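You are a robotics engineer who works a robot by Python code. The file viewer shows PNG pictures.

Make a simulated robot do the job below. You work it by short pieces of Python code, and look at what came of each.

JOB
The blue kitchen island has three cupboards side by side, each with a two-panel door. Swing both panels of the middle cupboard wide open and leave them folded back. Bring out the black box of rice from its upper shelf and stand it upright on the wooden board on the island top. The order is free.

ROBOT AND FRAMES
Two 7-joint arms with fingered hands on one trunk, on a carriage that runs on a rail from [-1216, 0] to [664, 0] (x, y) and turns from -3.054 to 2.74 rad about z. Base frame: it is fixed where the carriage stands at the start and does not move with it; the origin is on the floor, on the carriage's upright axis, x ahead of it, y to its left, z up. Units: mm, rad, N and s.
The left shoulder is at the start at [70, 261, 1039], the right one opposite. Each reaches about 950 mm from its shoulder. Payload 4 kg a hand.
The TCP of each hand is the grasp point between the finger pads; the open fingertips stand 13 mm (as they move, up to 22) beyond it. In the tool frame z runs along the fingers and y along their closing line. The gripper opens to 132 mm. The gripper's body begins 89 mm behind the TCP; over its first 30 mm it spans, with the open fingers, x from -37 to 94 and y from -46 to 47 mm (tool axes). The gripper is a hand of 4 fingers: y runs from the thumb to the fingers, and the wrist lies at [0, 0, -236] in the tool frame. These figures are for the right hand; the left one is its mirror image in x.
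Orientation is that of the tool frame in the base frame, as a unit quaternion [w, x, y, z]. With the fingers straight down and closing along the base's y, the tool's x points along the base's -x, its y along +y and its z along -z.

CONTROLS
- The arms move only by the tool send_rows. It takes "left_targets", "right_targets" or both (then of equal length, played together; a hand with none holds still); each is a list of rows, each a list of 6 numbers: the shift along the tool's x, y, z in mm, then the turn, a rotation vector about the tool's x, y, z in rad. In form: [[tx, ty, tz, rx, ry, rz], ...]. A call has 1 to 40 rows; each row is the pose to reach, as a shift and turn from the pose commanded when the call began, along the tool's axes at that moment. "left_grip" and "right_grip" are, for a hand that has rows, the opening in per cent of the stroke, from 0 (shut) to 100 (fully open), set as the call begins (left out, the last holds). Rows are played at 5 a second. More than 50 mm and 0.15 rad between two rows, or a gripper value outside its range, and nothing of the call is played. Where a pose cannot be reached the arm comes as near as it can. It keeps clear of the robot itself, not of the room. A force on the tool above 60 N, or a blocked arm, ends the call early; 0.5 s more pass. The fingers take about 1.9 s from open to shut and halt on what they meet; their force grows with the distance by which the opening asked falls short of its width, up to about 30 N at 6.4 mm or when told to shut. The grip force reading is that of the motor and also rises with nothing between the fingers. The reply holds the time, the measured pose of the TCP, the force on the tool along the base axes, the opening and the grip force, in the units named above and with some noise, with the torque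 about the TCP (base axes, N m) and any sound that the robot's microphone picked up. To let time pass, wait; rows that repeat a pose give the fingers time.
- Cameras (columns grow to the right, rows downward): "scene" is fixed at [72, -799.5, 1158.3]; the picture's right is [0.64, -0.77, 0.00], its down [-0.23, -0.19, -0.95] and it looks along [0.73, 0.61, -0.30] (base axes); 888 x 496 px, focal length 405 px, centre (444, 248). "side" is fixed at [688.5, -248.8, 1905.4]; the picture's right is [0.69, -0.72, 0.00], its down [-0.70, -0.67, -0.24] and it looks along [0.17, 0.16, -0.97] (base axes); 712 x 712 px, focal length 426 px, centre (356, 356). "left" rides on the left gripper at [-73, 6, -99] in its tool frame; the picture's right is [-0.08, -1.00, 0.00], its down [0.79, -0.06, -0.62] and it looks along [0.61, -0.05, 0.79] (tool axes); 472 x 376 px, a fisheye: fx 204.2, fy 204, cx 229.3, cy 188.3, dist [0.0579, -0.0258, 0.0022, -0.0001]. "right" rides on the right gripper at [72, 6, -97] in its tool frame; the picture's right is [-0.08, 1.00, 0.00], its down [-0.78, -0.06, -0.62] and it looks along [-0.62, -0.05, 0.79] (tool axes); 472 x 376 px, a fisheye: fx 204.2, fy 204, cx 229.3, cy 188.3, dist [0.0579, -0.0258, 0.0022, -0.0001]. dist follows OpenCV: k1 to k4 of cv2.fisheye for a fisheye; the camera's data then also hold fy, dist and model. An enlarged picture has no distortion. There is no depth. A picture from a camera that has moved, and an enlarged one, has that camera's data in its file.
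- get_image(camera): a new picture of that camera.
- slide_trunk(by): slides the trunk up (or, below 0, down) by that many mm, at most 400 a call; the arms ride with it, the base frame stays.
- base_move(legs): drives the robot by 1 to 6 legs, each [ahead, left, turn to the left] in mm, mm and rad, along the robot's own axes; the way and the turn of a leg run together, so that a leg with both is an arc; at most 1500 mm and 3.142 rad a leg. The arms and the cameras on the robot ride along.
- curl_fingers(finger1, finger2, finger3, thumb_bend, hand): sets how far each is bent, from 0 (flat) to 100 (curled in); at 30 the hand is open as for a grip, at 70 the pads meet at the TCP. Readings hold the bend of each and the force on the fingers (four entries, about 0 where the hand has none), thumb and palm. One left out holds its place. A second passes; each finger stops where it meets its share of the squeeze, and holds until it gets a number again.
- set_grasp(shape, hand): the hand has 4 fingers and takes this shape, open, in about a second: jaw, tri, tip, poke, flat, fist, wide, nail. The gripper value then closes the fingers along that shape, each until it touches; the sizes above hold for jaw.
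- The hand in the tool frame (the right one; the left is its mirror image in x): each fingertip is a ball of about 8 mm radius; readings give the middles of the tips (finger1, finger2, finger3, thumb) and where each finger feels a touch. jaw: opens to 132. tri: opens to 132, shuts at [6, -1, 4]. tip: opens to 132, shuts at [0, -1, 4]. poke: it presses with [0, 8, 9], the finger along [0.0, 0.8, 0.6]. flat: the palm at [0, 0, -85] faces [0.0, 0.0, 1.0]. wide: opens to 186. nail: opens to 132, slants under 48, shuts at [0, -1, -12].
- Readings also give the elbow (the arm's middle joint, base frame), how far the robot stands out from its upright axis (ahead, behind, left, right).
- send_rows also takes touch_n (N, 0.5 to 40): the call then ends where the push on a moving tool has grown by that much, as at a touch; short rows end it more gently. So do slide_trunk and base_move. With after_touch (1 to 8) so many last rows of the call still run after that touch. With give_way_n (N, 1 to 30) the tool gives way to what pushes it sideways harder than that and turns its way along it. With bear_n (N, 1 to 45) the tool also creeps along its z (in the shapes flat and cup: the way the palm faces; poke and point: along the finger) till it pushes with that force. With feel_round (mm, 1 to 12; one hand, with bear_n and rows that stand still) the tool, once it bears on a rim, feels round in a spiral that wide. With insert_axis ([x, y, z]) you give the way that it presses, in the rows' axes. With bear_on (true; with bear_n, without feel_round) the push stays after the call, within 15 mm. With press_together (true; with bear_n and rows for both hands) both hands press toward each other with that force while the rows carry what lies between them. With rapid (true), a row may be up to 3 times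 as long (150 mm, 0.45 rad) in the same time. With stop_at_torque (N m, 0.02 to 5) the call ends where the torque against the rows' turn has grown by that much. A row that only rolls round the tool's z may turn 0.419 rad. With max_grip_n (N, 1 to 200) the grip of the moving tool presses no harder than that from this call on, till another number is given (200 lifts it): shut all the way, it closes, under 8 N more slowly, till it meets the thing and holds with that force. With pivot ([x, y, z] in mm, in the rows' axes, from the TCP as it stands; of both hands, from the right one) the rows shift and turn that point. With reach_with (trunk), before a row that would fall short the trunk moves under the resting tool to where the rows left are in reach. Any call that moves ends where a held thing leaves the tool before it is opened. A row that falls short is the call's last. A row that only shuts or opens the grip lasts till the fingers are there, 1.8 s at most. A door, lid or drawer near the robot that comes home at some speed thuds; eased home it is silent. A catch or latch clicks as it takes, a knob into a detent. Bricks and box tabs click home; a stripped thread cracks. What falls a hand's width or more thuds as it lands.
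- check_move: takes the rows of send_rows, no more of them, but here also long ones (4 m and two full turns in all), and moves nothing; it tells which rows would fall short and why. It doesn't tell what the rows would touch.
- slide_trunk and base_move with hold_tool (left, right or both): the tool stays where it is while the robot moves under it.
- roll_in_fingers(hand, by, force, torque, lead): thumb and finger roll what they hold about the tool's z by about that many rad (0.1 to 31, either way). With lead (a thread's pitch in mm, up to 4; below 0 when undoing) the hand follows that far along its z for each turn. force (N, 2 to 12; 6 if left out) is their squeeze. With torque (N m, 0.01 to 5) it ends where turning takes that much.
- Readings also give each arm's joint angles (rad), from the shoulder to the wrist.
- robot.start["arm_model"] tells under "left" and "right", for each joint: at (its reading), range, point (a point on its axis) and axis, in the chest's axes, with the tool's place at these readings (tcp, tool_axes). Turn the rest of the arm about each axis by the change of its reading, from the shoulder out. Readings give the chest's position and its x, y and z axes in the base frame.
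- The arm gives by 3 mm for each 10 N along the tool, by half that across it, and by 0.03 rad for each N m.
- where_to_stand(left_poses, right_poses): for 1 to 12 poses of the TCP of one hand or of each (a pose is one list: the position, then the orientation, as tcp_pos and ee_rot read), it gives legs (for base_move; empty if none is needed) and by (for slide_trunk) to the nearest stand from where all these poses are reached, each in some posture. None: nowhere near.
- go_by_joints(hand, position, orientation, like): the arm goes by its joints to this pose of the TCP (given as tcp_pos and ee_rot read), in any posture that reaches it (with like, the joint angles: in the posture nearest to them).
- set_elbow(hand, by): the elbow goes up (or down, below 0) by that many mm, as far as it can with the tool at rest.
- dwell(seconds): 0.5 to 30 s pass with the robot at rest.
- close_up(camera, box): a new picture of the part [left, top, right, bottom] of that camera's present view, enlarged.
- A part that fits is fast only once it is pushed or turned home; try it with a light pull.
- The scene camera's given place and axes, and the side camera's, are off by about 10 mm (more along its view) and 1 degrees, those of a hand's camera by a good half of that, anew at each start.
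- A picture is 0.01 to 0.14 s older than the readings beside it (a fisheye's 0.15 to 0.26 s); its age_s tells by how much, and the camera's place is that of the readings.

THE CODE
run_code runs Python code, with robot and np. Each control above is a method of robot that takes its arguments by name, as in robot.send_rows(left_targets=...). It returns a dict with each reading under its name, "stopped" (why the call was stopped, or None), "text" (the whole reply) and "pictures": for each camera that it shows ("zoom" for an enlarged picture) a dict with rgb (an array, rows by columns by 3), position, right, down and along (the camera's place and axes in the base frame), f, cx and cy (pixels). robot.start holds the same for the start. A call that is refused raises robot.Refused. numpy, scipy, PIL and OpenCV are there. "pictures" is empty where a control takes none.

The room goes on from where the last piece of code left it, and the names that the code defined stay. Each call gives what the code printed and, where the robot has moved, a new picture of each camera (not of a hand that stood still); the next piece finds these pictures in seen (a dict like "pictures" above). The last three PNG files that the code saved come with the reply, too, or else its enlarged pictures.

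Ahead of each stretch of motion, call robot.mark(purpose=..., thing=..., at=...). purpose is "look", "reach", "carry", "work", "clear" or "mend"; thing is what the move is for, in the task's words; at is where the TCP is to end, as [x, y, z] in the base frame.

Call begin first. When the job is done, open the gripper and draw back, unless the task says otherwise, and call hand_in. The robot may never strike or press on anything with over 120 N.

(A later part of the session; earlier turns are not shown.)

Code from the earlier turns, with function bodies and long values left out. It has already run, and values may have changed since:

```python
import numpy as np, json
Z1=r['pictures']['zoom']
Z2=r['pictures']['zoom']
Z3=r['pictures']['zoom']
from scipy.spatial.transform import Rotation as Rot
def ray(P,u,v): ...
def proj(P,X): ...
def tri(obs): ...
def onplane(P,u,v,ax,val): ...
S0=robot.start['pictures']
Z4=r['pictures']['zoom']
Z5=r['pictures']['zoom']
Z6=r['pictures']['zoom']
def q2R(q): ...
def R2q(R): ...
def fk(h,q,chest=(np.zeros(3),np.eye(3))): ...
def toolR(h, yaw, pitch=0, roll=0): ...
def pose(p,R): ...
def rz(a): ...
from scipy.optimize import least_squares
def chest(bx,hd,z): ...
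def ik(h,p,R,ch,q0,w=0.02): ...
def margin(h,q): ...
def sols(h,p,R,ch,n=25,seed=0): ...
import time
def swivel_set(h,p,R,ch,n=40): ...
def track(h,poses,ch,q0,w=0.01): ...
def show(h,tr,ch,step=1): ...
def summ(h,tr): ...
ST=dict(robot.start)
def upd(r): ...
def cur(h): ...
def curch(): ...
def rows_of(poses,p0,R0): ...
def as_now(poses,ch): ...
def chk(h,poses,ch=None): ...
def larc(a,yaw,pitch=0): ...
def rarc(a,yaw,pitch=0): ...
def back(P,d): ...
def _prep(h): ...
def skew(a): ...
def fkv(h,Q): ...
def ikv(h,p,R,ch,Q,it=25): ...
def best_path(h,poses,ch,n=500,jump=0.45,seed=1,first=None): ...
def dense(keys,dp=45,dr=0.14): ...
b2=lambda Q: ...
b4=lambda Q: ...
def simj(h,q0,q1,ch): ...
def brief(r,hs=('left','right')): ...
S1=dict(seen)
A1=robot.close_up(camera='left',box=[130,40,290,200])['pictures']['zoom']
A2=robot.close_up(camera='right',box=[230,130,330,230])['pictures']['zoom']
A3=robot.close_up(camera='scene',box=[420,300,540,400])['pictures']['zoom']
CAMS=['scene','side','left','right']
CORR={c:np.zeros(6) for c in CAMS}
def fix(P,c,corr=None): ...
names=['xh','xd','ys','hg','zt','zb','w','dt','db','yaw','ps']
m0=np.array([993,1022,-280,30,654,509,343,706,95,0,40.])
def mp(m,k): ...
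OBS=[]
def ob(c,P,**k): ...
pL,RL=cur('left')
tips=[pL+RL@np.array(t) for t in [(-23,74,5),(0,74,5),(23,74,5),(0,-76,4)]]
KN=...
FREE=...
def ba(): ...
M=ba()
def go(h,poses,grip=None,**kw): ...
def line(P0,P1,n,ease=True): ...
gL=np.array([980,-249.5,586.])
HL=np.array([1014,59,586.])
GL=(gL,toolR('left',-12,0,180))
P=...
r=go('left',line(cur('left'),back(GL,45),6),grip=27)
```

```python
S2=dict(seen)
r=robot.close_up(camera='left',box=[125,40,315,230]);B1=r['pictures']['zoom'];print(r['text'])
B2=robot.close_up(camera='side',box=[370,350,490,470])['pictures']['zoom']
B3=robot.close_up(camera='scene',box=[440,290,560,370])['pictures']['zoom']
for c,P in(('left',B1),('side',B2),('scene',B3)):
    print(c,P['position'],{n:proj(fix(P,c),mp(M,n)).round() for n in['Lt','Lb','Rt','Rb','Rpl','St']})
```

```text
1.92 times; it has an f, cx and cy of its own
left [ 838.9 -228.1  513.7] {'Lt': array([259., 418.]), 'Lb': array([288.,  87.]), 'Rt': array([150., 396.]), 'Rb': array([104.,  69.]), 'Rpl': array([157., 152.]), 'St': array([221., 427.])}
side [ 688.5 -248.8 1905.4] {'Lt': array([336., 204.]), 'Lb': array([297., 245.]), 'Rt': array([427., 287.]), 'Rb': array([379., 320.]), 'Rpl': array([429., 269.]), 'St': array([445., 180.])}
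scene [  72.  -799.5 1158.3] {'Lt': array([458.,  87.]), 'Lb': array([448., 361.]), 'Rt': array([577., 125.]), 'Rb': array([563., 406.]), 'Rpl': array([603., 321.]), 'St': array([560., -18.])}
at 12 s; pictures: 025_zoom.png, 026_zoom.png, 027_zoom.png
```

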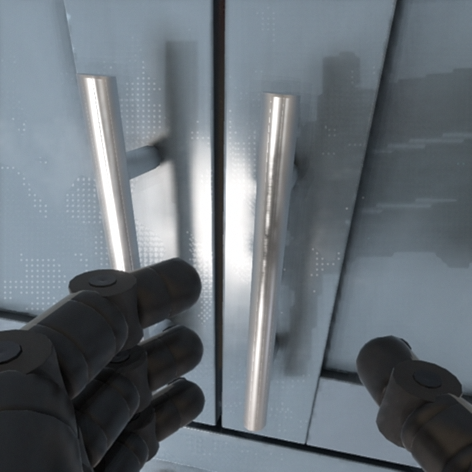

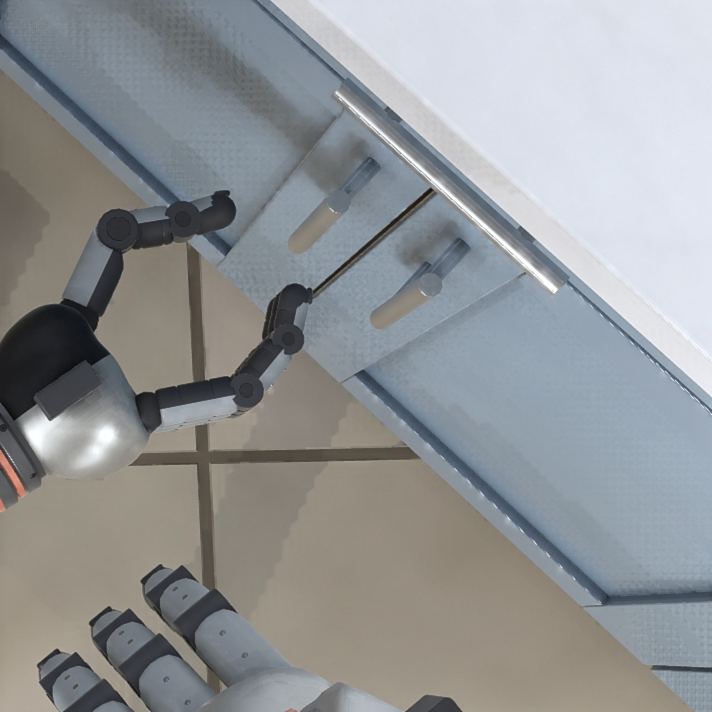

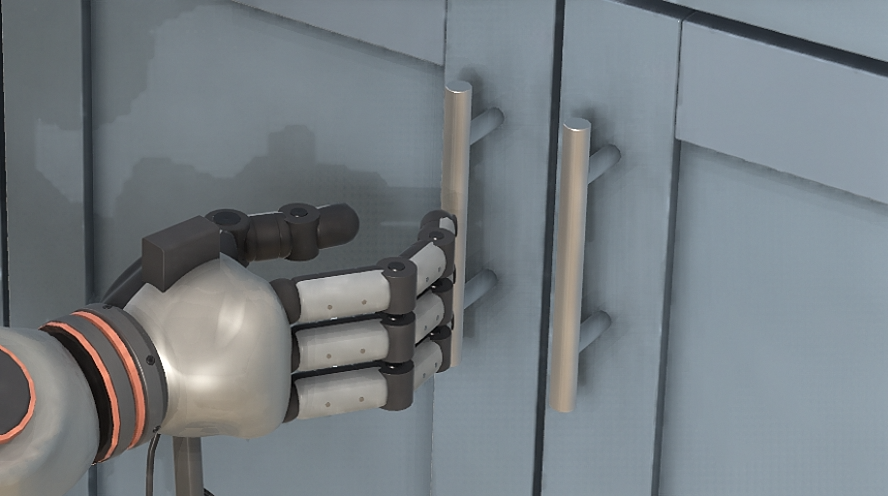

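```python
r=robot.get_image(camera='left');print(r.keys(),r['text'])
ob('left',B1,Lb=(281,97),Lt=(254,425),Rb=(94,78),Rpl=(160,153),St=(219,430))
ob('side',B2,Lt=(338,203),Lb=(299,243),Rt=(430,286),Rb=(380,320),Lpu=(372,163),Rpu=(463,244))
ob('scene',B3,Lt=(458,88),Rt=(576,125),Rb=(562,406),Lpu=(495,117),Lpl=(488,280),Rpu=(612,156),Rpl=(603,321))
pL,RL=cur('left');ft=[pL+RL@np.array(t) for t in ST['left_fingertips']]
for c,P in(('left',B1),('side',B2),('scene',B3)):print(c,[proj(fix(P,c),t).round() for t in ft])
print([proj(fix(S1['left'],'left'),t).round(1) for t in tips])
M=ba()
for c,P in(('left',B1),('side',B2),('scene',B3)):print(c,[proj(fix(P,c),t).round() for t in ft])
```

```text
dict_keys(['stopped', 'text', 'taken', 'pictures']) taken
left [array([181., 278.]), array([186., 344.]), array([189., 392.]), array([393., 358.])]
side [array([288., 314.]), array([292., 309.]), array([301., 302.]), array([210., 200.])]
scene [array([443., 320.]), array([443., 273.]), array([447., 226.]), array([329., 216.])]
[array([115.2, 135.4]), array([122.4, 166.2]), array([129.5, 192.2]), array([337.8, 180.6])]
scene [ 0.543 12.902 35.776  0.005  0.003  0.01 ]
side [-0.151 -0.576 14.618 -0.01  -0.006 -0.001]
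left [ 3.647 -0.763 -2.696 -0.026 -0.018 -0.009]
right [  2.596  -1.059 -10.48    0.009  -0.001   0.002]
{'xh': (976.524, 2.151), 'xd': (1010.079, 2.384), 'ys': (-280.058, 1.708), 'hg': (29.592, 0.364), 'zt': (656.812, 2.213), 'zb': (519.807, 2.435), 'w': (336.501, 2.757), 'dt': (704.48, 2.508), 'db': (116.669, 6.452), 'yaw': (-0.0, 0.007), 'ps': (41.693, 0.669)} rms 0.754775635661719 5.491625927756445
b1 [1007.333  296.948  936.456] [0.2, 0.2]
b2 [1045.153  135.768  935.616] [1.1, 1.1]
b3 [1292.032  192.263  938.538] [0.1, 0.1]
b4 [1254.7    352.195  940.192] [0.7, 0.7]
cc [970.596 860.061 919.053] [0.2, 0.2]
dL [ 984.304 -215.888  785.827] [0.7, 1.6, 1.4]
dR [ 983.956 -344.253  787.953] [1.9, 1.3, 0.7, 1.3]
left [array([176., 282.]), array([182., 348.]), array([186., 396.]), array([392., 365.])]
side [array([290., 311.]), array([294., 305.]), array([302., 299.]), array([212., 196.])]
scene [array([444., 322.]), array([443., 275.]), array([447., 228.]), array([329., 217.])]
at 12 s; pictures: none, as the robot has not moved
```

```python
gL=np.array([977.5,-251.5,588.]);RL0=toolR('left',-12,0,180)
GL=(gL+RL0[:,2]*5,RL0)
robot.mark(purpose='reach',thing='handle of the left panel of the middle cupboard',at=[float(a) for a in GL[0]])
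r=go('left',line(cur('left'),GL,4));print(r['left_fingertips'])
if not r['stopped'] and np.linalg.norm(r['left_force'])<4 and max(r['left_finger forces'])<2:
    r=upd(robot.send_rows(left_targets=[[0]*6],left_grip=0));brief(r,['left']);print(r['left_fingertips'])
C1=robot.close_up(camera='side',box=[385,350,465,430])['pictures']['zoom']
```

```text
t 13.6 stopped: None
left [ 981.3 -253.6  587.8] yaw -12.0 pitch 0.1 F [0.0, 0.1, -0.3] T [-0.02, -0.01, -0.01] open 35.5 gf 0.1
   q [ 1.286 -0.147 -2.016  1.22  -0.223 -1.415  0.471] elb [738.7, 117.6, 682.5] ff [0.0, 0.0, 0.1, 0.1, 0.0, 0.0]
base [302.9, 1.8, -0.139] chest [298.2, -0.5, 798.9]
  > left joints allow a turn about the tool's z of: [3.84, -2.967]
[[-23.1, 24.3, 5.6], [-0.6, 24.7, 4.8], [22.8, 25.1, 5.9], [0.4, -27.1, 3.1]]
t 15.7 stopped: None
left [ 981.  -252.2  588. ] yaw -12.0 pitch -0.0 F [0.7, 1.8, 0.3] T [-0.03, 0.0, -0.05] open 2.0 gf 30.4
   q [ 1.286 -0.145 -2.016  1.222 -0.225 -1.415  0.471] elb [736.9, 120.3, 685.5] ff [0.2, 0.0, 0.2, 0.0, 0.7, 0.1]
base [302.9, 1.8, -0.139] chest [298.2, -0.5, 798.9]
  > left joints allow a turn about the tool's z of: [3.84, -2.967]
[[-23.0, -7.4, -2.1], [0.6, 7.6, 4.6], [23.4, -6.7, -2.4], [-0.3, -2.9, -1.8]]
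at 16 s; pictures: scene, left, side, 031_zoom.png
```

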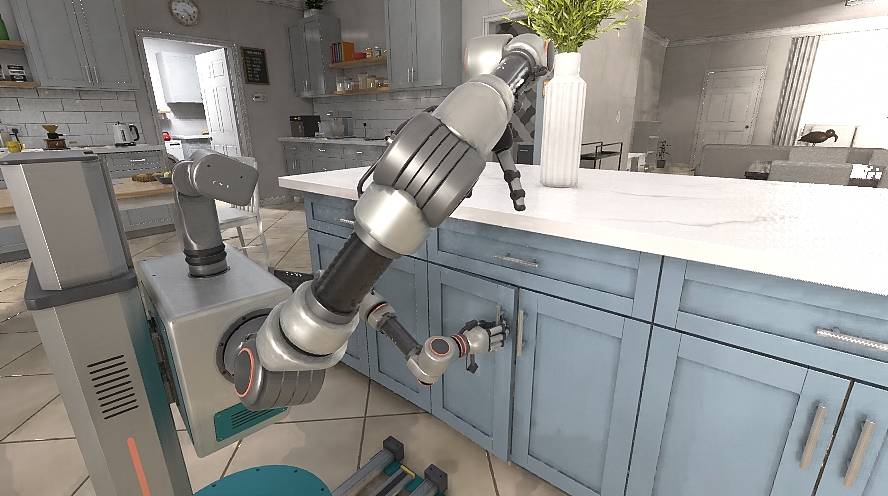

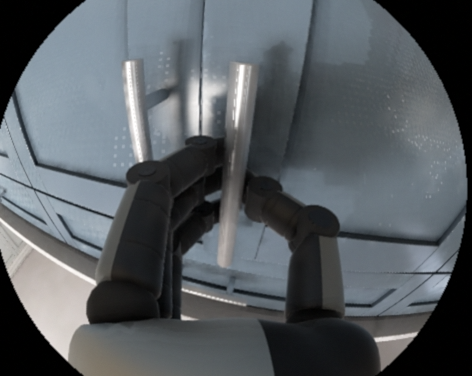

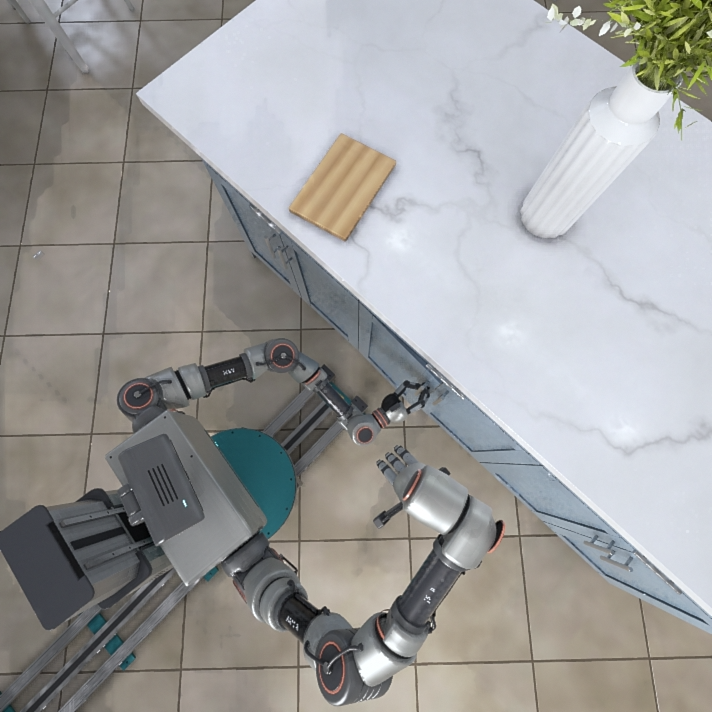

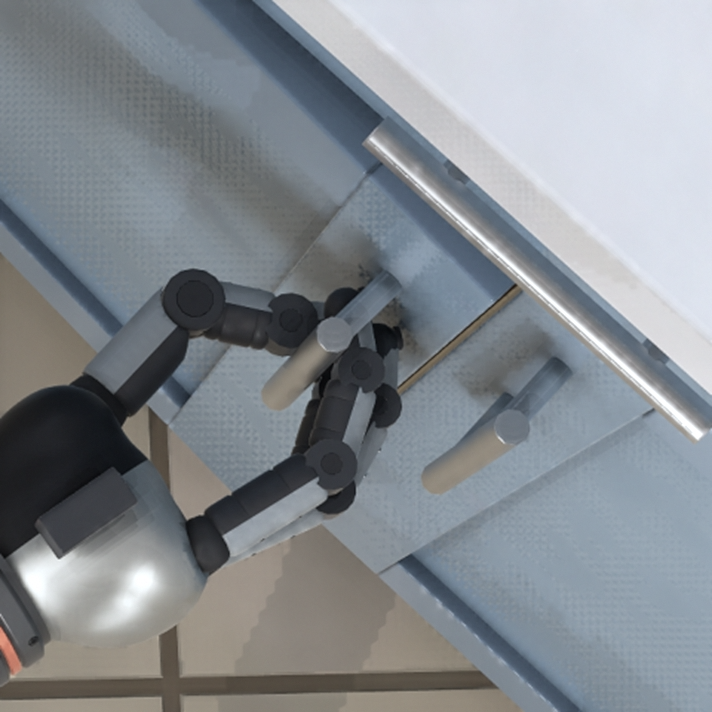

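```python
bt=onplane(fix(C1,'side'),334,335,2,656.8);print('bar now',bt, cur('left')[1].T@(bt-cur('left')[0]))
HL=np.array([1015,53,588.]);gL=np.array([976.5,-251,588.])
def yawL(a): return np.interp(a,[0,45,90,120,140],[-12,-52,-85,-100,-110])
def LA(a,off=17):
    R=toolR('left',yawL(a),0,180);return (HL+rz(-a)@(gL-HL)+R[:,2]*off,R)
def ease(a0,a1,n,k=0.7):
    s=np.arange(1,n+1)/n;return a0+(a1-a0)*((1-k)*s+k*(0.5-0.5*np.cos(np.pi*s)))
print(LA(2.5)[0],cur('left')[0])
P=[LA(a) for a in ease(2.5,50,16)]
robot.mark(purpose='work',thing='left panel of the middle cupboard',at=[float(a) for a in LA(90)[0]])
print(chk('left',P)['text'])
r=go('left',P);print(r['left_fingertips'])
C2=robot.close_up(camera='side',box=[270,290,450,470])['pictures']['zoom']
```

```text
bar now [ 960.708 -247.91   656.8  ] [ 68.8     0.029 -20.741]
[ 979.755 -253.208  588.   ] [ 981.  -252.2  588. ]
every row is in reach
left fingertips at the last pose, as now bent (base frame): [[772.0, -122.0, 564.0], [763.0, -136.0, 587.0], [772.0, -122.0, 610.0], [769.0, -125.0, 587.0]]
t 19.5 stopped: None
left [ 766.5 -129.2  586.6] yaw -56.3 pitch -0.1 F [-2.7, -2.3, 3.5] T [0.01, 0.06, -0.17] open 0.0 gf 30.0
   q [ 1.33   0.511 -2.182  2.108 -0.913 -1.049  0.548] elb [749.1, 361.9, 697.9] ff [3.6, 0.1, 3.3, 0.1, 5.9, 0.0]
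base [302.9, 1.8, -0.139] chest [297.6, -0.6, 795.7]
  > left joints allow a turn about the tool's z of: [3.84, -5.061]
[[-22.9, -8.7, -0.3], [0.6, 10.5, 7.4], [22.7, -8.6, -1.1], [0.1, -0.6, -0.7]]
at 19 s; pictures: scene, left, side, 035_zoom.png
```

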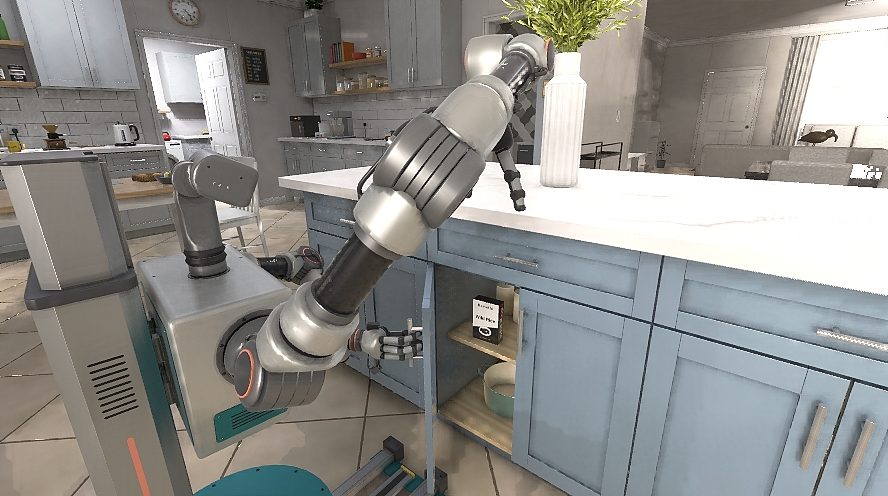

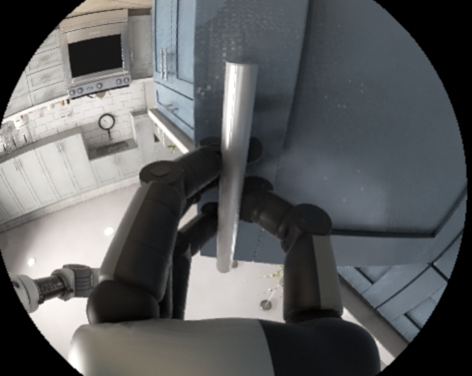

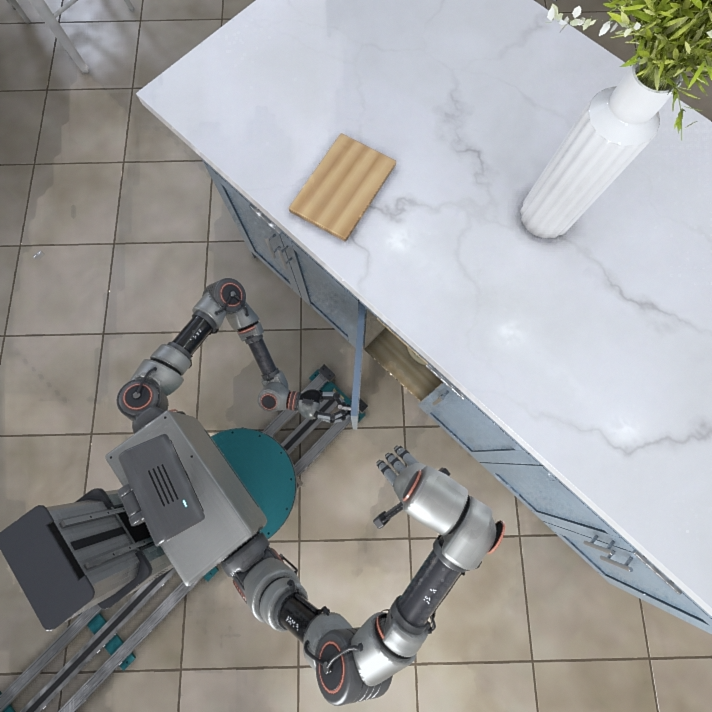

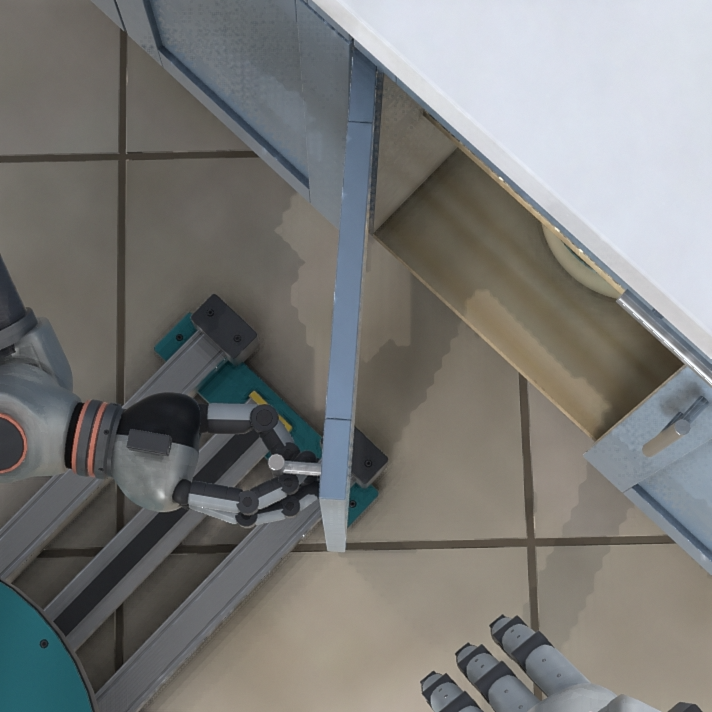

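```python
Pc=fix(C2,'side')
for n,uv,z in[('bar',(277,463),656.8),('free out',(320,499),704.5),('free in',(349,501),704.5),('mid out',(348,121),704.5),('mid in',(374,123),704.5)]:print(n,onplane(Pc,*uv,2,z))
b=onplane(Pc,277,463,2,656.8);print(cur('left')[1].T@(b-cur('left')[0]))
o=onplane(Pc,320,499,2,704.5);m_=onplane(Pc,348,121,2,704.5);d=o-m_;ang=np.degrees(np.arctan2(-d[0],-d[1]));print('angle',ang)
Rm=rz(-ang)[:2,:2];a0=np.array([976.5,-250.5]);print('hinge',np.linalg.solve(np.eye(2)-Rm,b[:2]-Rm@a0))
D1=robot.close_up(camera='scene',box=[425,265,545,365])['pictures']['zoom']
```

```text
bar [ 753.678 -113.073  656.8  ]
free out [ 754.012 -157.515  704.5  ]
free in [ 767.021 -173.148  704.5  ]
mid out [967.935  19.509 704.5  ]
mid in [980.032   4.575 704.5  ]
[ 70.244   1.311 -20.41 ]
angle 50.39200190413061
hinge [1011.139   55.017]
at 19 s; pictures: 037_zoom.png
```

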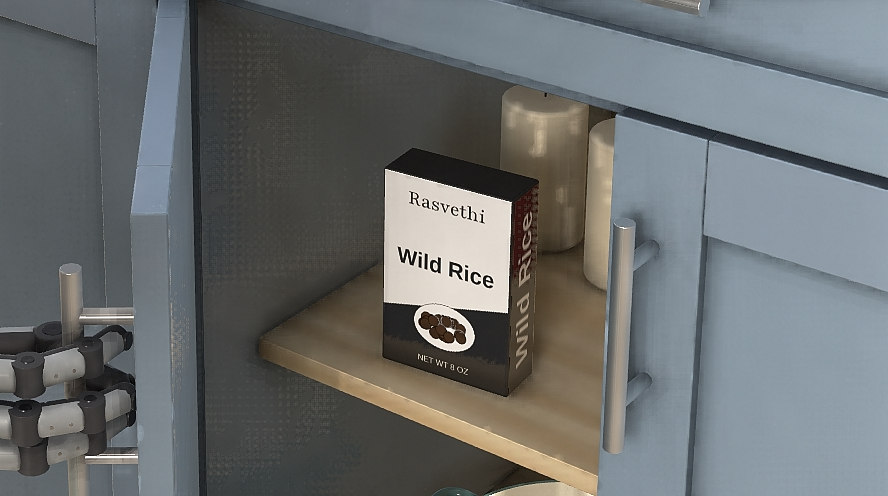

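```python
HL=np.array([1011.5,55,587.5]);gL=np.array([976.5,-251,587.5])
def yawL(a): return np.interp(a,[0,50,90,120,138],[-12,-56.3,-83,-93,-97])
print(LA(50.4,20)[0],cur('left')[0])
P1=[LA(a,20) for a in ease(50.4,84,11,0.5)];P2=[LA(a,20) for a in np.linspace(84,138,19)[1:]]
print(chk('left',P1+P2)['text'])
robot.mark(purpose='work',thing='left panel of the middle cupboard',at=[float(a) for a in P2[-1][0]])
r=go('left',P1)
if not r['stopped'] and np.linalg.norm(r['left_force'])<12:
    r=go('left',P2,touch_n=8)
print(r['left_fingertips'])
def angL():
    p,R=cur('left');b=p-R[:,2]*20-HL;g=gL-HL;return np.degrees(np.arctan2(g[1],g[0])-np.arctan2(b[1],b[0]))%360
print('door',angL())
```

```text
[ 764.432 -129.774  587.5  ] [ 766.5 -129.2  586.6]
every row is in reach
left fingertips at the last pose, as now bent (base frame): [[836.0, 288.0, 564.0], [816.0, 282.0, 587.0], [836.0, 288.0, 610.0], [827.0, 289.0, 587.0]]
t 22.0 stopped: None
left [707.1  38.  586.9] yaw -79.0 pitch -0.2 F [2.4, -1.0, 1.5] T [0.01, 0.02, -0.38] open 0.0 gf 30.7
   q [ 1.536  1.126 -2.224  2.18  -2.126 -0.541  1.665] elb [632.4, 546.3, 771.6] ff [3.7, 0.0, 4.0, 0.1, 9.4, 0.0]
base [302.9, 1.8, -0.139] chest [299.3, 0.5, 798.3]
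  > left joints allow a turn about the tool's z of: [5.236, -1.396]
t 26.3 stopped: stopped in row 6 (left hand): the force on the tool changed by as much as was asked; the commanded pose now lies on the row's line, as far along as the tool got
left [717.6 126.1 587.6] yaw -86.1 pitch -0.1 F [2.3, -1.4, -0.2] T [-0.07, 0.03, -0.09] open 0.0 gf 30.4
   q [ 1.78   1.311 -2.365  2.105 -2.69  -0.723  2.267] elb [572.0, 582.7, 804.3] ff [4.8, 0.1, 4.9, 0.1, 4.5, 0.1]
base [297.7, -3.3, -0.141] chest [298.4, -0.9, 802.4]
  > left joints allow a turn about the tool's z of: [5.411, -0.873]
  > stopped in row 6 (left hand): the force on the tool changed by as much as was asked; the commanded pose now lies on the row's line, as far along as the tool got
[[-23.1, -8.9, 0.1], [0.3, 8.6, 7.4], [22.7, -9.2, 0.0], [0.5, -0.5, 0.2]]
door 100.61389389954991
at 26 s; pictures: scene, left, side
```

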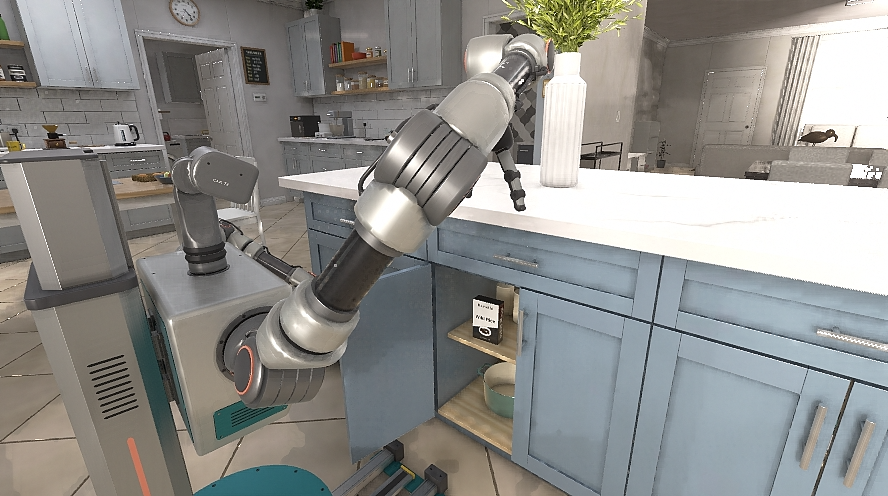

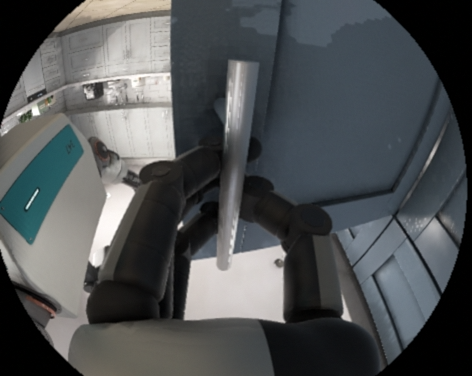

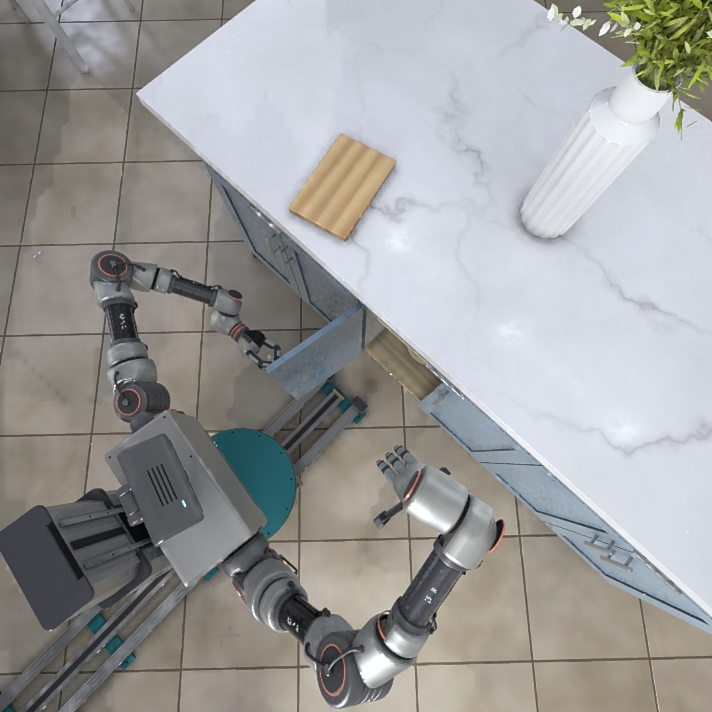

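```python
a0=angL();P2=[LA(a,20) for a in np.linspace(a0,138,16)[1:]]
print(LA(a0,20)[0],chk('left',P2)['text'])
r=go('left',P2,touch_n=11);print(r['left_fingertips'],'door',angL())
C3=robot.close_up(camera='side',box=[220,270,400,450])['pictures']['zoom']
```

```text
[718.39 125.8  587.5 ] every row is in reach
left fingertips at the last pose, as now bent (base frame): [[838.0, 285.0, 567.0], [820.0, 280.0, 590.0], [838.0, 285.0, 613.0], [830.0, 286.0, 590.0]]
t 27.3 stopped: stopped in row 1 (left hand): the force on the tool changed by as much as was asked; the commanded pose now lies on the row's line, as far along as the tool got
left [718.  126.5 587.6] yaw -86.3 pitch 0.1 F [3.1, -2.8, 0.7] T [-0.03, 0.03, -0.07] open 0.0 gf 30.1
   q [ 1.782  1.309 -2.365  2.103 -2.693 -0.726  2.272] elb [572.4, 582.1, 804.5] ff [4.4, 0.1, 4.5, 0.0, 3.4, 0.1]
base [297.7, -3.3, -0.141] chest [298.4, -1.1, 802.4]
  > left joints allow a turn about the tool's z of: [5.411, -0.873]
  > stopped in row 1 (left hand): the force on the tool changed by as much as was asked; the commanded pose now lies on the row's line, as far along as the tool got
[[-23.5, -7.9, -0.4], [0.3, 8.6, 7.4], [22.7, -8.3, 0.0], [0.5, -0.5, 0.2]] door 100.71075853076411
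at 27 s; pictures: scene, left, side, 044_zoom.png
```

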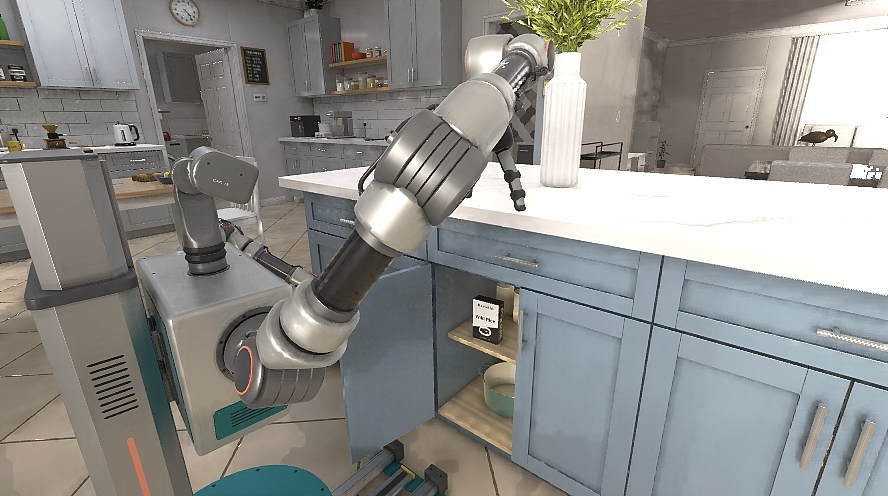

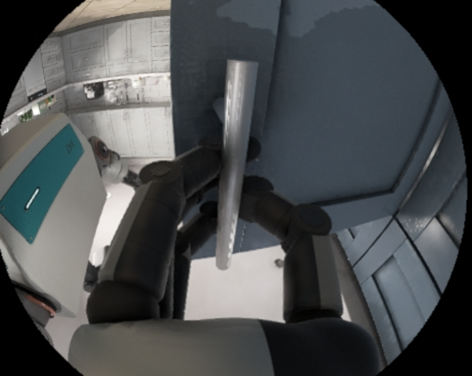

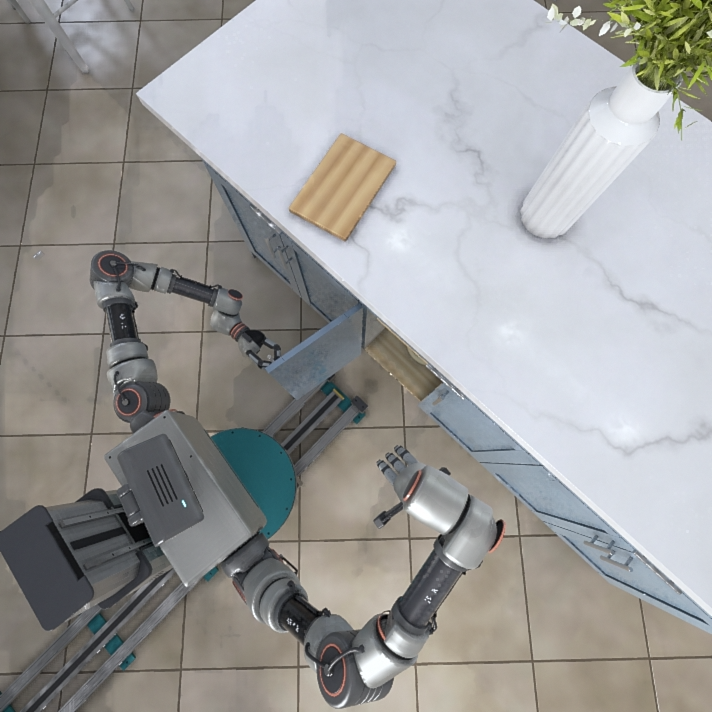

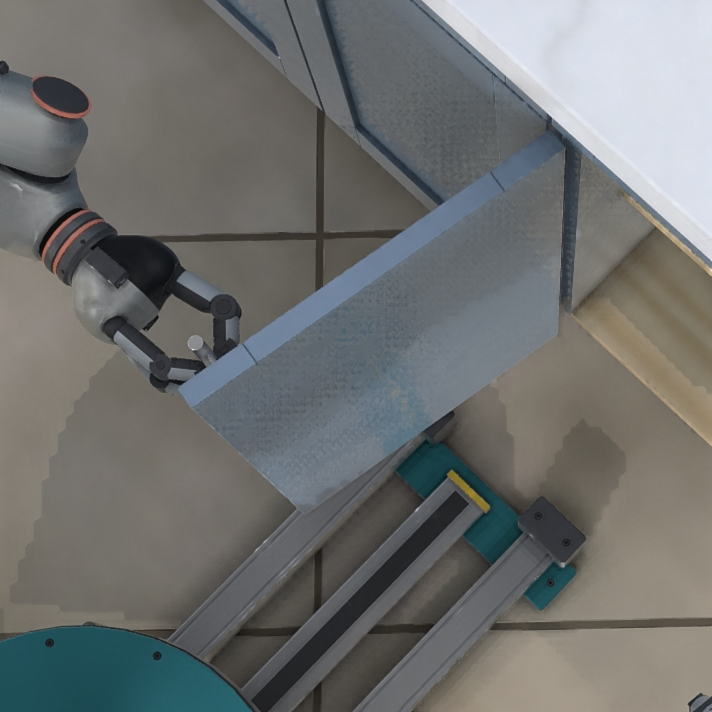

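```python
Pc=fix(C3,'side');o=onplane(Pc,178,390,2,704.5);m_=onplane(Pc,491,174,2,704.5);d=o-m_;print(o,m_,'angle',np.degrees(np.arctan2(-d[0],-d[1]))%360)
print('door bottom',tri([(Pc,303,511),(fix(seen['scene'],'scene'),351,461)]))
Pd=fix(D1,'scene')
print('shelf corner',onplane(Pd,260,338,1,37),onplane(Pd,260,338,0,1030),onplane(Pd,597,476,0,1030))
print(tri([(Pd,260,338),(fix(C2,'side'),424,113)]))
for zs in(425,435,445):
    c=[onplane(Pd,*uv,2,zs) for uv in[(383,359),(507,398),(532,372)]];print(zs,np.array(c).round().tolist(),np.linalg.norm(c[1]-c[0]),np.linalg.norm(c[2]-c[1]),'top',onplane(Pd,512,201,0,c[1][0]))
D2=robot.close_up(camera='scene',box=[330,380,480,496])['pictures']['zoom']
D3=robot.close_up(camera='right',box=[250,80,400,230])['pictures']['zoom']
```

```text
[682.214 112.21  704.5  ] [954.6    62.824 704.5  ] angle 100.27673666786322
door bottom (array([679.937,  96.303, 128.245]), [1.0, 1.0])
shelf corner [1089.966   37.     418.152] [1030.     -12.291  461.391] [1030.    -271.489  459.845]
(array([1088.9  ,   37.571,  418.369]), [1.1, 1.1])
425 [[1111.0, -56.0, 425.0], [1122.0, -151.0, 425.0], [1161.0, -146.0, 425.0]] 95.57227362220178 39.90719700227066 top [1121.716 -149.784  569.429]
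435 [[1097.0, -66.0, 435.0], [1107.0, -160.0, 435.0], [1146.0, -155.0, 435.0]] 94.22661848257955 39.3453047010968 top [1107.267 -158.663  577.395]
445 [[1083.0, -77.0, 445.0], [1093.0, -169.0, 445.0], [1131.0, -164.0, 445.0]] 92.88096334295759 38.78341239992272 top [1092.818 -167.543  585.362]
at 27 s; pictures: 046_zoom.png, 047_zoom.png
```

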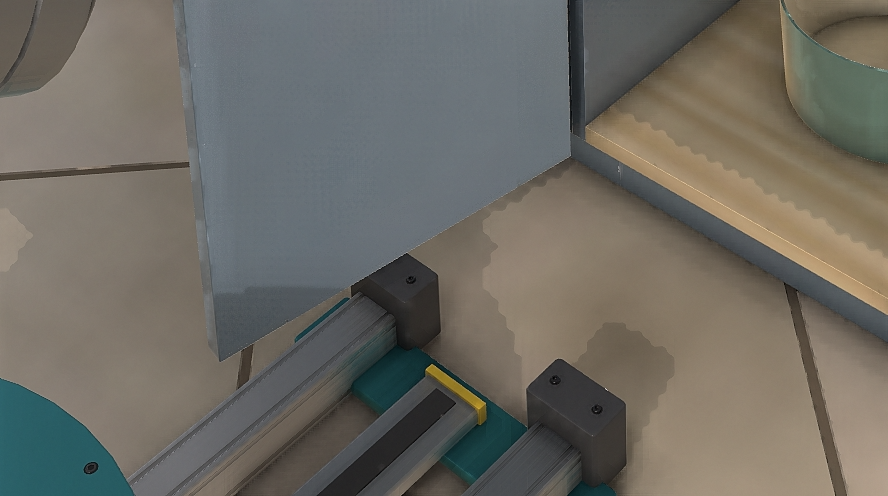

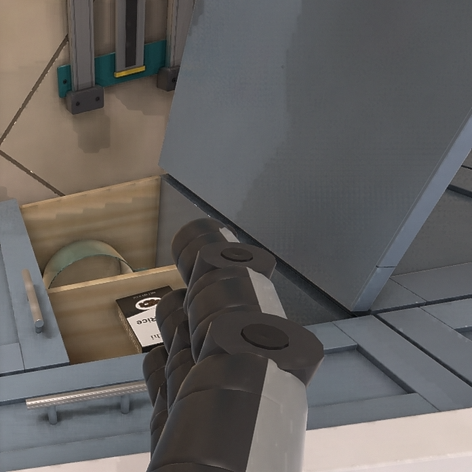

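```python
HR=np.array([1011.5,-615,588.]);gR=np.array([976.5,-309.5,588.])
def RA(a,yaw,off=20):
    R=toolR('right',yaw);return (HR+rz(a)@(gR-HR)+R[:,2]*off,R)
t0=time.time()
for z in(800,720,660,600):
  ch=chest(299,-8.05,z)
  for yw in([0,15,52],[0,10,45]):
    PR=[RA(a,np.interp(a,[0,45,100],yw)) for a in np.arange(0,101,7.14)]
    PR=dense([back(PR[0],150),PR[0]])+PR[1:]+[back(PR[-1],35),back(PR[-1],70)]
    for nm,f in(('b2',b2),('b4',b4)):
        v,pa=best_path('right',PR,ch,n=300,first=f);print(z,yw,nm,v,pa if v<0 else (pa[0].round(2),pa[-3].round(2),pa[-1].round(2)))
  PB=dense([back((np.array([1146,-95,505.]),toolR('right',7)),250),(np.array([1146,-95,505.]),toolR('right',7))])
  for nm,f in(('b2',b2),('b4',b4)):
    v,pa=best_path('right',PB,ch,n=300,first=f);print('    box',nm,v,pa if v<0 else (pa[0].round(2),pa[-1].round(2)))
print(time.time()-t0)
```

```text
800 [0, 15, 52] b2 -1 19
800 [0, 15, 52] b4 -1 19
800 [0, 10, 45] b2 0.1 (array([ 1.31,  0.95, -2.11,  2.05, -0.77, -1.23, -2.54]), array([ 1.55,  1.32, -2.24,  0.77, -2.63, -1.6 , -0.46]), array([ 1.32,  1.26, -2.14,  0.42, -2.52, -1.87, -0.39]))
800 [0, 10, 45] b4 0.26 (array([ 0.04,  0.39, -0.45,  2.08, -0.58, -0.58,  2.47]), array([ 0.18,  1.2 , -0.42,  0.86, -0.11,  1.51,  2.74]), array([ 0.35,  1.24, -0.75,  0.59,  0.05,  1.74,  2.67]))
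    box b2 0.46 (array([ 1.16,  0.43, -2.07,  1.67, -0.71, -1.29, -2.53]), array([ 1.11,  0.06, -1.8 ,  0.7 , -0.9 , -0.67, -2.25]))
    box b4 -1 4
720 [0, 15, 52] b2 -1 18
720 [0, 15, 52] b4 0.05 (array([ 0.31,  0.68, -0.69,  2.23, -0.5 , -0.88,  2.69]), array([ 0.34,  1.05,  0.43,  1.05,  2.33, -1.74,  0.33]), array([ 0.58,  1.16,  0.24,  0.66,  2.33, -1.95,  0.19]))
720 [0, 10, 45] b2 0.08 (array([ 1.51,  1.  , -2.13,  2.21, -0.61, -1.21, -2.65]), array([-0.9 ,  1.92,  0.03,  0.88, -2.35, -1.64, -0.48]), array([-1.07,  1.83,  0.25,  0.65, -2.44, -1.8 , -0.37]))
720 [0, 10, 45] b4 0.19 (array([ 0.31,  0.68, -0.69,  2.23, -0.5 , -0.88,  2.69]), array([-0.93,  1.67,  0.19,  1.16,  0.51,  1.45,  2.5 ]), array([-0.96,  1.74, -0.04,  0.97,  0.69,  1.71,  2.45]))
    box b2 0.41 (array([ 1.36,  0.46, -2.12,  1.86, -0.56, -1.35, -2.59]), array([ 1.34,  0.14, -2.01,  0.99, -0.54, -0.79, -2.37]))
    box b4 0.13 (array([ 0.27,  0.12, -0.76,  1.82, -0.79, -0.65,  2.54]), array([ 0.67, -0.27, -0.31,  0.9 , -1.3 , -0.16,  2.86]))
660 [0, 15, 52] b2 -1 20
660 [0, 15, 52] b4 0.09 (array([ 0.55,  0.81, -0.84,  2.31, -0.36, -1.05,  2.76]), array([-0.95,  1.71,  0.33,  1.04,  0.42,  1.6 ,  2.66]), array([-1.06,  1.85, -0.01,  0.78,  0.78,  1.92,  2.56]))
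660 [0, 10, 45] b2 0.07 (array([-0.96,  2.38,  0.36,  2.3 , -0.45, -1.32, -2.27]), array([-0.59,  1.93, -0.13,  0.96, -2.42, -1.59, -0.37]), array([-0.63,  1.83, -0.01,  0.75, -2.55, -1.74, -0.27]))
660 [0, 10, 45] b4 0.11 (array([ 0.55,  0.81, -0.84,  2.31, -0.36, -1.05,  2.76]), array([-0.92,  1.57,  0.5 ,  1.16,  0.25,  1.39,  2.75]), array([-0.9 ,  1.57,  0.41,  0.95,  0.29,  1.6 ,  2.75]))
    box b2 0.39 (array([ 1.53,  0.46, -2.17,  1.98, -0.42, -1.39, -2.59]), array([ 1.46,  0.17, -2.03,  1.13, -0.4 , -0.82, -2.45]))
    box b4 0.3 (array([ 0.35,  0.11, -0.77,  1.94, -0.62, -0.81,  2.38]), array([ 0.78, -0.11, -0.69,  1.06, -0.76, -0.43,  2.71]))
600 [0, 15, 52] b2 0.09 (array([-0.82,  2.32,  0.41,  2.35, -0.33, -1.21, -2.36]), array([-0.6 ,  1.95,  0.03,  0.84, -2.52, -1.72, -0.2 ]), array([-0.91,  1.84,  0.57,  0.52, -2.76, -1.91, -0.03]))
600 [0, 15, 52] b4 -1 13
600 [0, 10, 45] b2 0.14 (array([-0.82,  2.32,  0.41,  2.35, -0.33, -1.21, -2.36]), array([-0.4 ,  1.99, -0.24,  0.99, -2.43, -1.58, -0.28]), array([-0.37,  1.88, -0.17,  0.79, -2.57, -1.72, -0.17]))
600 [0, 10, 45] b4 -1 13
    box b2 0.39 (array([ 1.68,  0.47, -2.17,  2.07, -0.3 , -1.39, -2.6 ]), array([ 1.59,  0.19, -2.07,  1.22, -0.27, -0.83, -2.5 ]))
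    box b4 0.36 (array([ 0.56,  0.2 , -0.9 ,  2.03, -0.51, -1.03,  2.46]), array([ 0.89, -0.04, -0.8 ,  1.17, -0.53, -0.58,  2.62]))
21.692891359329224
at 27 s; pictures: none, as the robot has not moved
```

```python
t0=time.time()
PR=[RA(a,np.interp(a,[0,45,100],[0,18,56])) for a in np.linspace(0,100,15)]
PR=dense([back(PR[0],80),PR[0]])+PR[1:]+[back(PR[-1],35)]
PB=dense([back((np.array([1146,-95,505.]),toolR('right',7)),220),(np.array([1146,-95,505.]),toolR('right',7))])
for bx,hd in[(300,5),(360,-8),(360,5),(420,-8),(420,-20),(380,-30)]:
  for z in(800,720):
    ch=chest(bx,hd,z);o=[]
    for nm,f in(('b2',b2),('b4',b4)):
        o.append((nm,best_path('right',PR,ch,n=250,first=f)[0],best_path('right',PB,ch,n=250,first=f)[0]))
    print(bx,hd,z,o)
print(time.time()-t0)
```

```text
300 5 800 [('b2', -1, 0.5), ('b4', -1, -1)]
300 5 720 [('b2', -1, 0.37), ('b4', 0.07, 0.41)]
360 -8 800 [('b2', -1, 0.44), ('b4', 0.03, -1)]
360 -8 720 [('b2', -1, 0.38), ('b4', 0.09, 0.31)]
360 5 800 [('b2', -1, 0.44), ('b4', -1, 0.1)]
360 5 720 [('b2', 0.01, 0.29), ('b4', 0.03, 0.44)]
420 -8 800 [('b2', -1, 0.39), ('b4', 0.05, -1)]
420 -8 720 [('b2', 0.06, 0.29), ('b4', 0.02, 0.34)]
420 -20 800 [('b2', -1, 0.39), ('b4', 0.04, -1)]
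420 -20 720 [('b2', -1, 0.38), ('b4', 0.05, 0.24)]
380 -30 800 [('b2', -1, 0.06), ('b4', -1, -1)]
380 -30 720 [('b2', -1, 0.16), ('b4', -1, -1)]
23.112961292266846
at 27 s; pictures: none, as the robot has not moved
```

```python
P0=cur('left');P=[back(P0,d) for d in(0.5,2,4,9,22,45,68,82,88)]
t=chk('left',P)['text'];print(t)
if t.startswith('every'):
    robot.mark(purpose='clear',thing='left panel of the middle cupboard',at=[float(a) for a in P[-1][0]])
    r=go('left',P,grip=30)
    C4=robot.close_up(camera='side',box=[220,270,400,450])['pictures']['zoom']
```

```text
left hand would fall short: row 7, 8, 9 (row 7: joint 3, 5 at its end (1 is at the shoulder); short by 16.0 mm and 0.0 rad; another posture of the arm reaches the last pose; with reach_with the robot looks for a place from which the rows are in reach)
left fingertips at the last pose, as now bent (base frame): [[719.0, 215.0, 566.0], [703.0, 207.0, 589.0], [719.0, 215.0, 612.0], [712.0, 214.0, 589.0]]
at 27 s; pictures: scene, side
```

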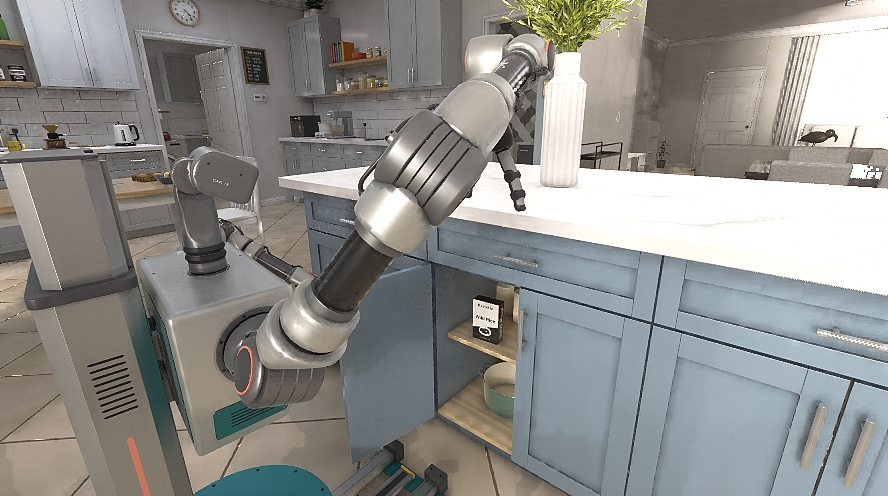

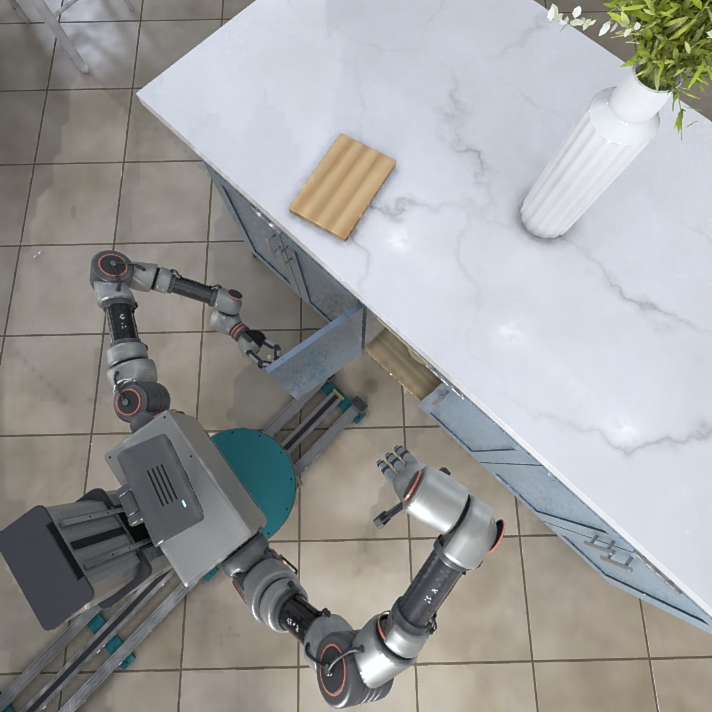

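```python
def retreat(P0,ds,dz,dpitch,dyaw,dx=0,d0=30):
    o=[];y=P0[1][:,2];lat=np.cross([0,0,1.],y)
    for d in ds:
        s=max(0,(d-d0)/(ds[-1]-d0))
        R=rz(dyaw*s)@Rot.from_rotvec(lat*np.radians(dpitch*s)).as_matrix()@P0[1]
        o.append((P0[0]-y*d+np.array([dx*s,0,dz*s]),R))
    return o
ds=(0.5,2,4,9,22,45,66,80,86)
for o in[(-30,0,0),(30,0,0),(0,10,0),(0,-10,0),(0,0,12),(-20,-8,0),(20,8,0),(0,0,12,25),(-25,0,10,20)]:
    print(o,chk('left',retreat(P0,ds,*o))['text'].split('\n')[0][:130])
```

```text
(-30, 0, 0) left hand would fall short: row 9 (row 9: joint 3, 5 at its end (1 is at the shoulder); short by 8.0 mm and 0.0 rad; another postu
(30, 0, 0) left hand would fall short: row 7, 8, 9 (row 7: joint 3, 5 at its end (1 is at the shoulder); short by 24.0 mm and 0.0 rad; anothe
(0, 10, 0) left hand would fall short: row 6, 7, 8, 9 (row 6: joint 3, 5 at its end (1 is at the shoulder); short by 7.0 mm and 0.017 rad; an
(0, -10, 0) every row is in reach
(0, 0, 12) left hand would fall short: row 7, 8, 9 (row 7: joint 3, 5 at its end (1 is at the shoulder); short by 14.0 mm and 0.052 rad; anot
(-20, -8, 0) every row is in reach
(20, 8, 0) left hand would fall short: row 6, 7, 8, 9 (row 6: joint 3, 5 at its end (1 is at the shoulder); short by 7.0 mm and 0.017 rad; an
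(0, 0, 12, 25) left hand would fall short: row 7, 8, 9 (row 7: joint 3, 5 at its end (1 is at the shoulder); short by 5.0 mm and 0.017 rad; anoth
(-25, 0, 10, 20) every row is in reach
at 27 s; pictures: scene, side
```

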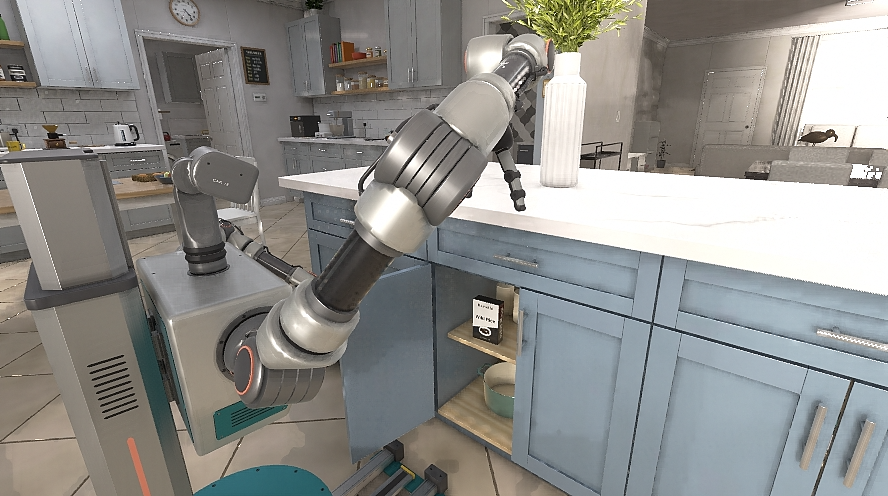

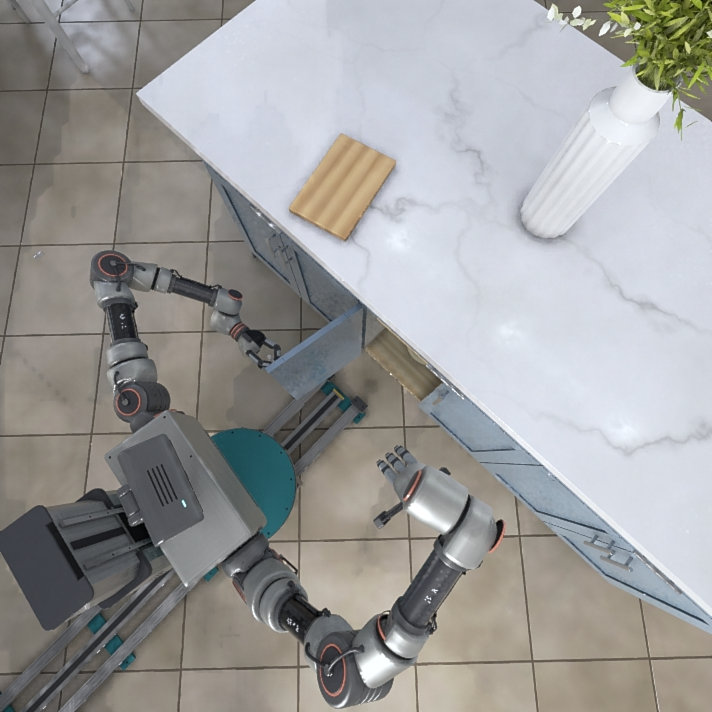

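```python
P=retreat(P0,ds,-20,-8,0)
robot.mark(purpose='clear',thing='left panel of the middle cupboard',at=[float(a) for a in P[-1][0]])
r=go('left',P,grip=35)
C4=robot.close_up(camera='side',box=[220,270,400,450])['pictures']['zoom']
```

```text
t 31.2 stopped: None
left [710.8 212.5 568.3] yaw -86.2 pitch -7.7 F [0.5, -0.1, 0.5] T [-0.03, 0.0, 0.02] open 45.6 gf 0.1
   q [ 1.581  1.449 -2.262  1.927 -2.786 -1.072  2.288] elb [523.8, 602.0, 780.6] ff [0.0, 0.0, 0.0, 0.0, 0.1, 0.0]
base [297.6, -3.3, -0.141] chest [299.4, -0.4, 801.5]
  > left joints allow a turn about the tool's z of: [5.236, -0.698]
at 31 s; pictures: scene, left, side, 061_zoom.png
```

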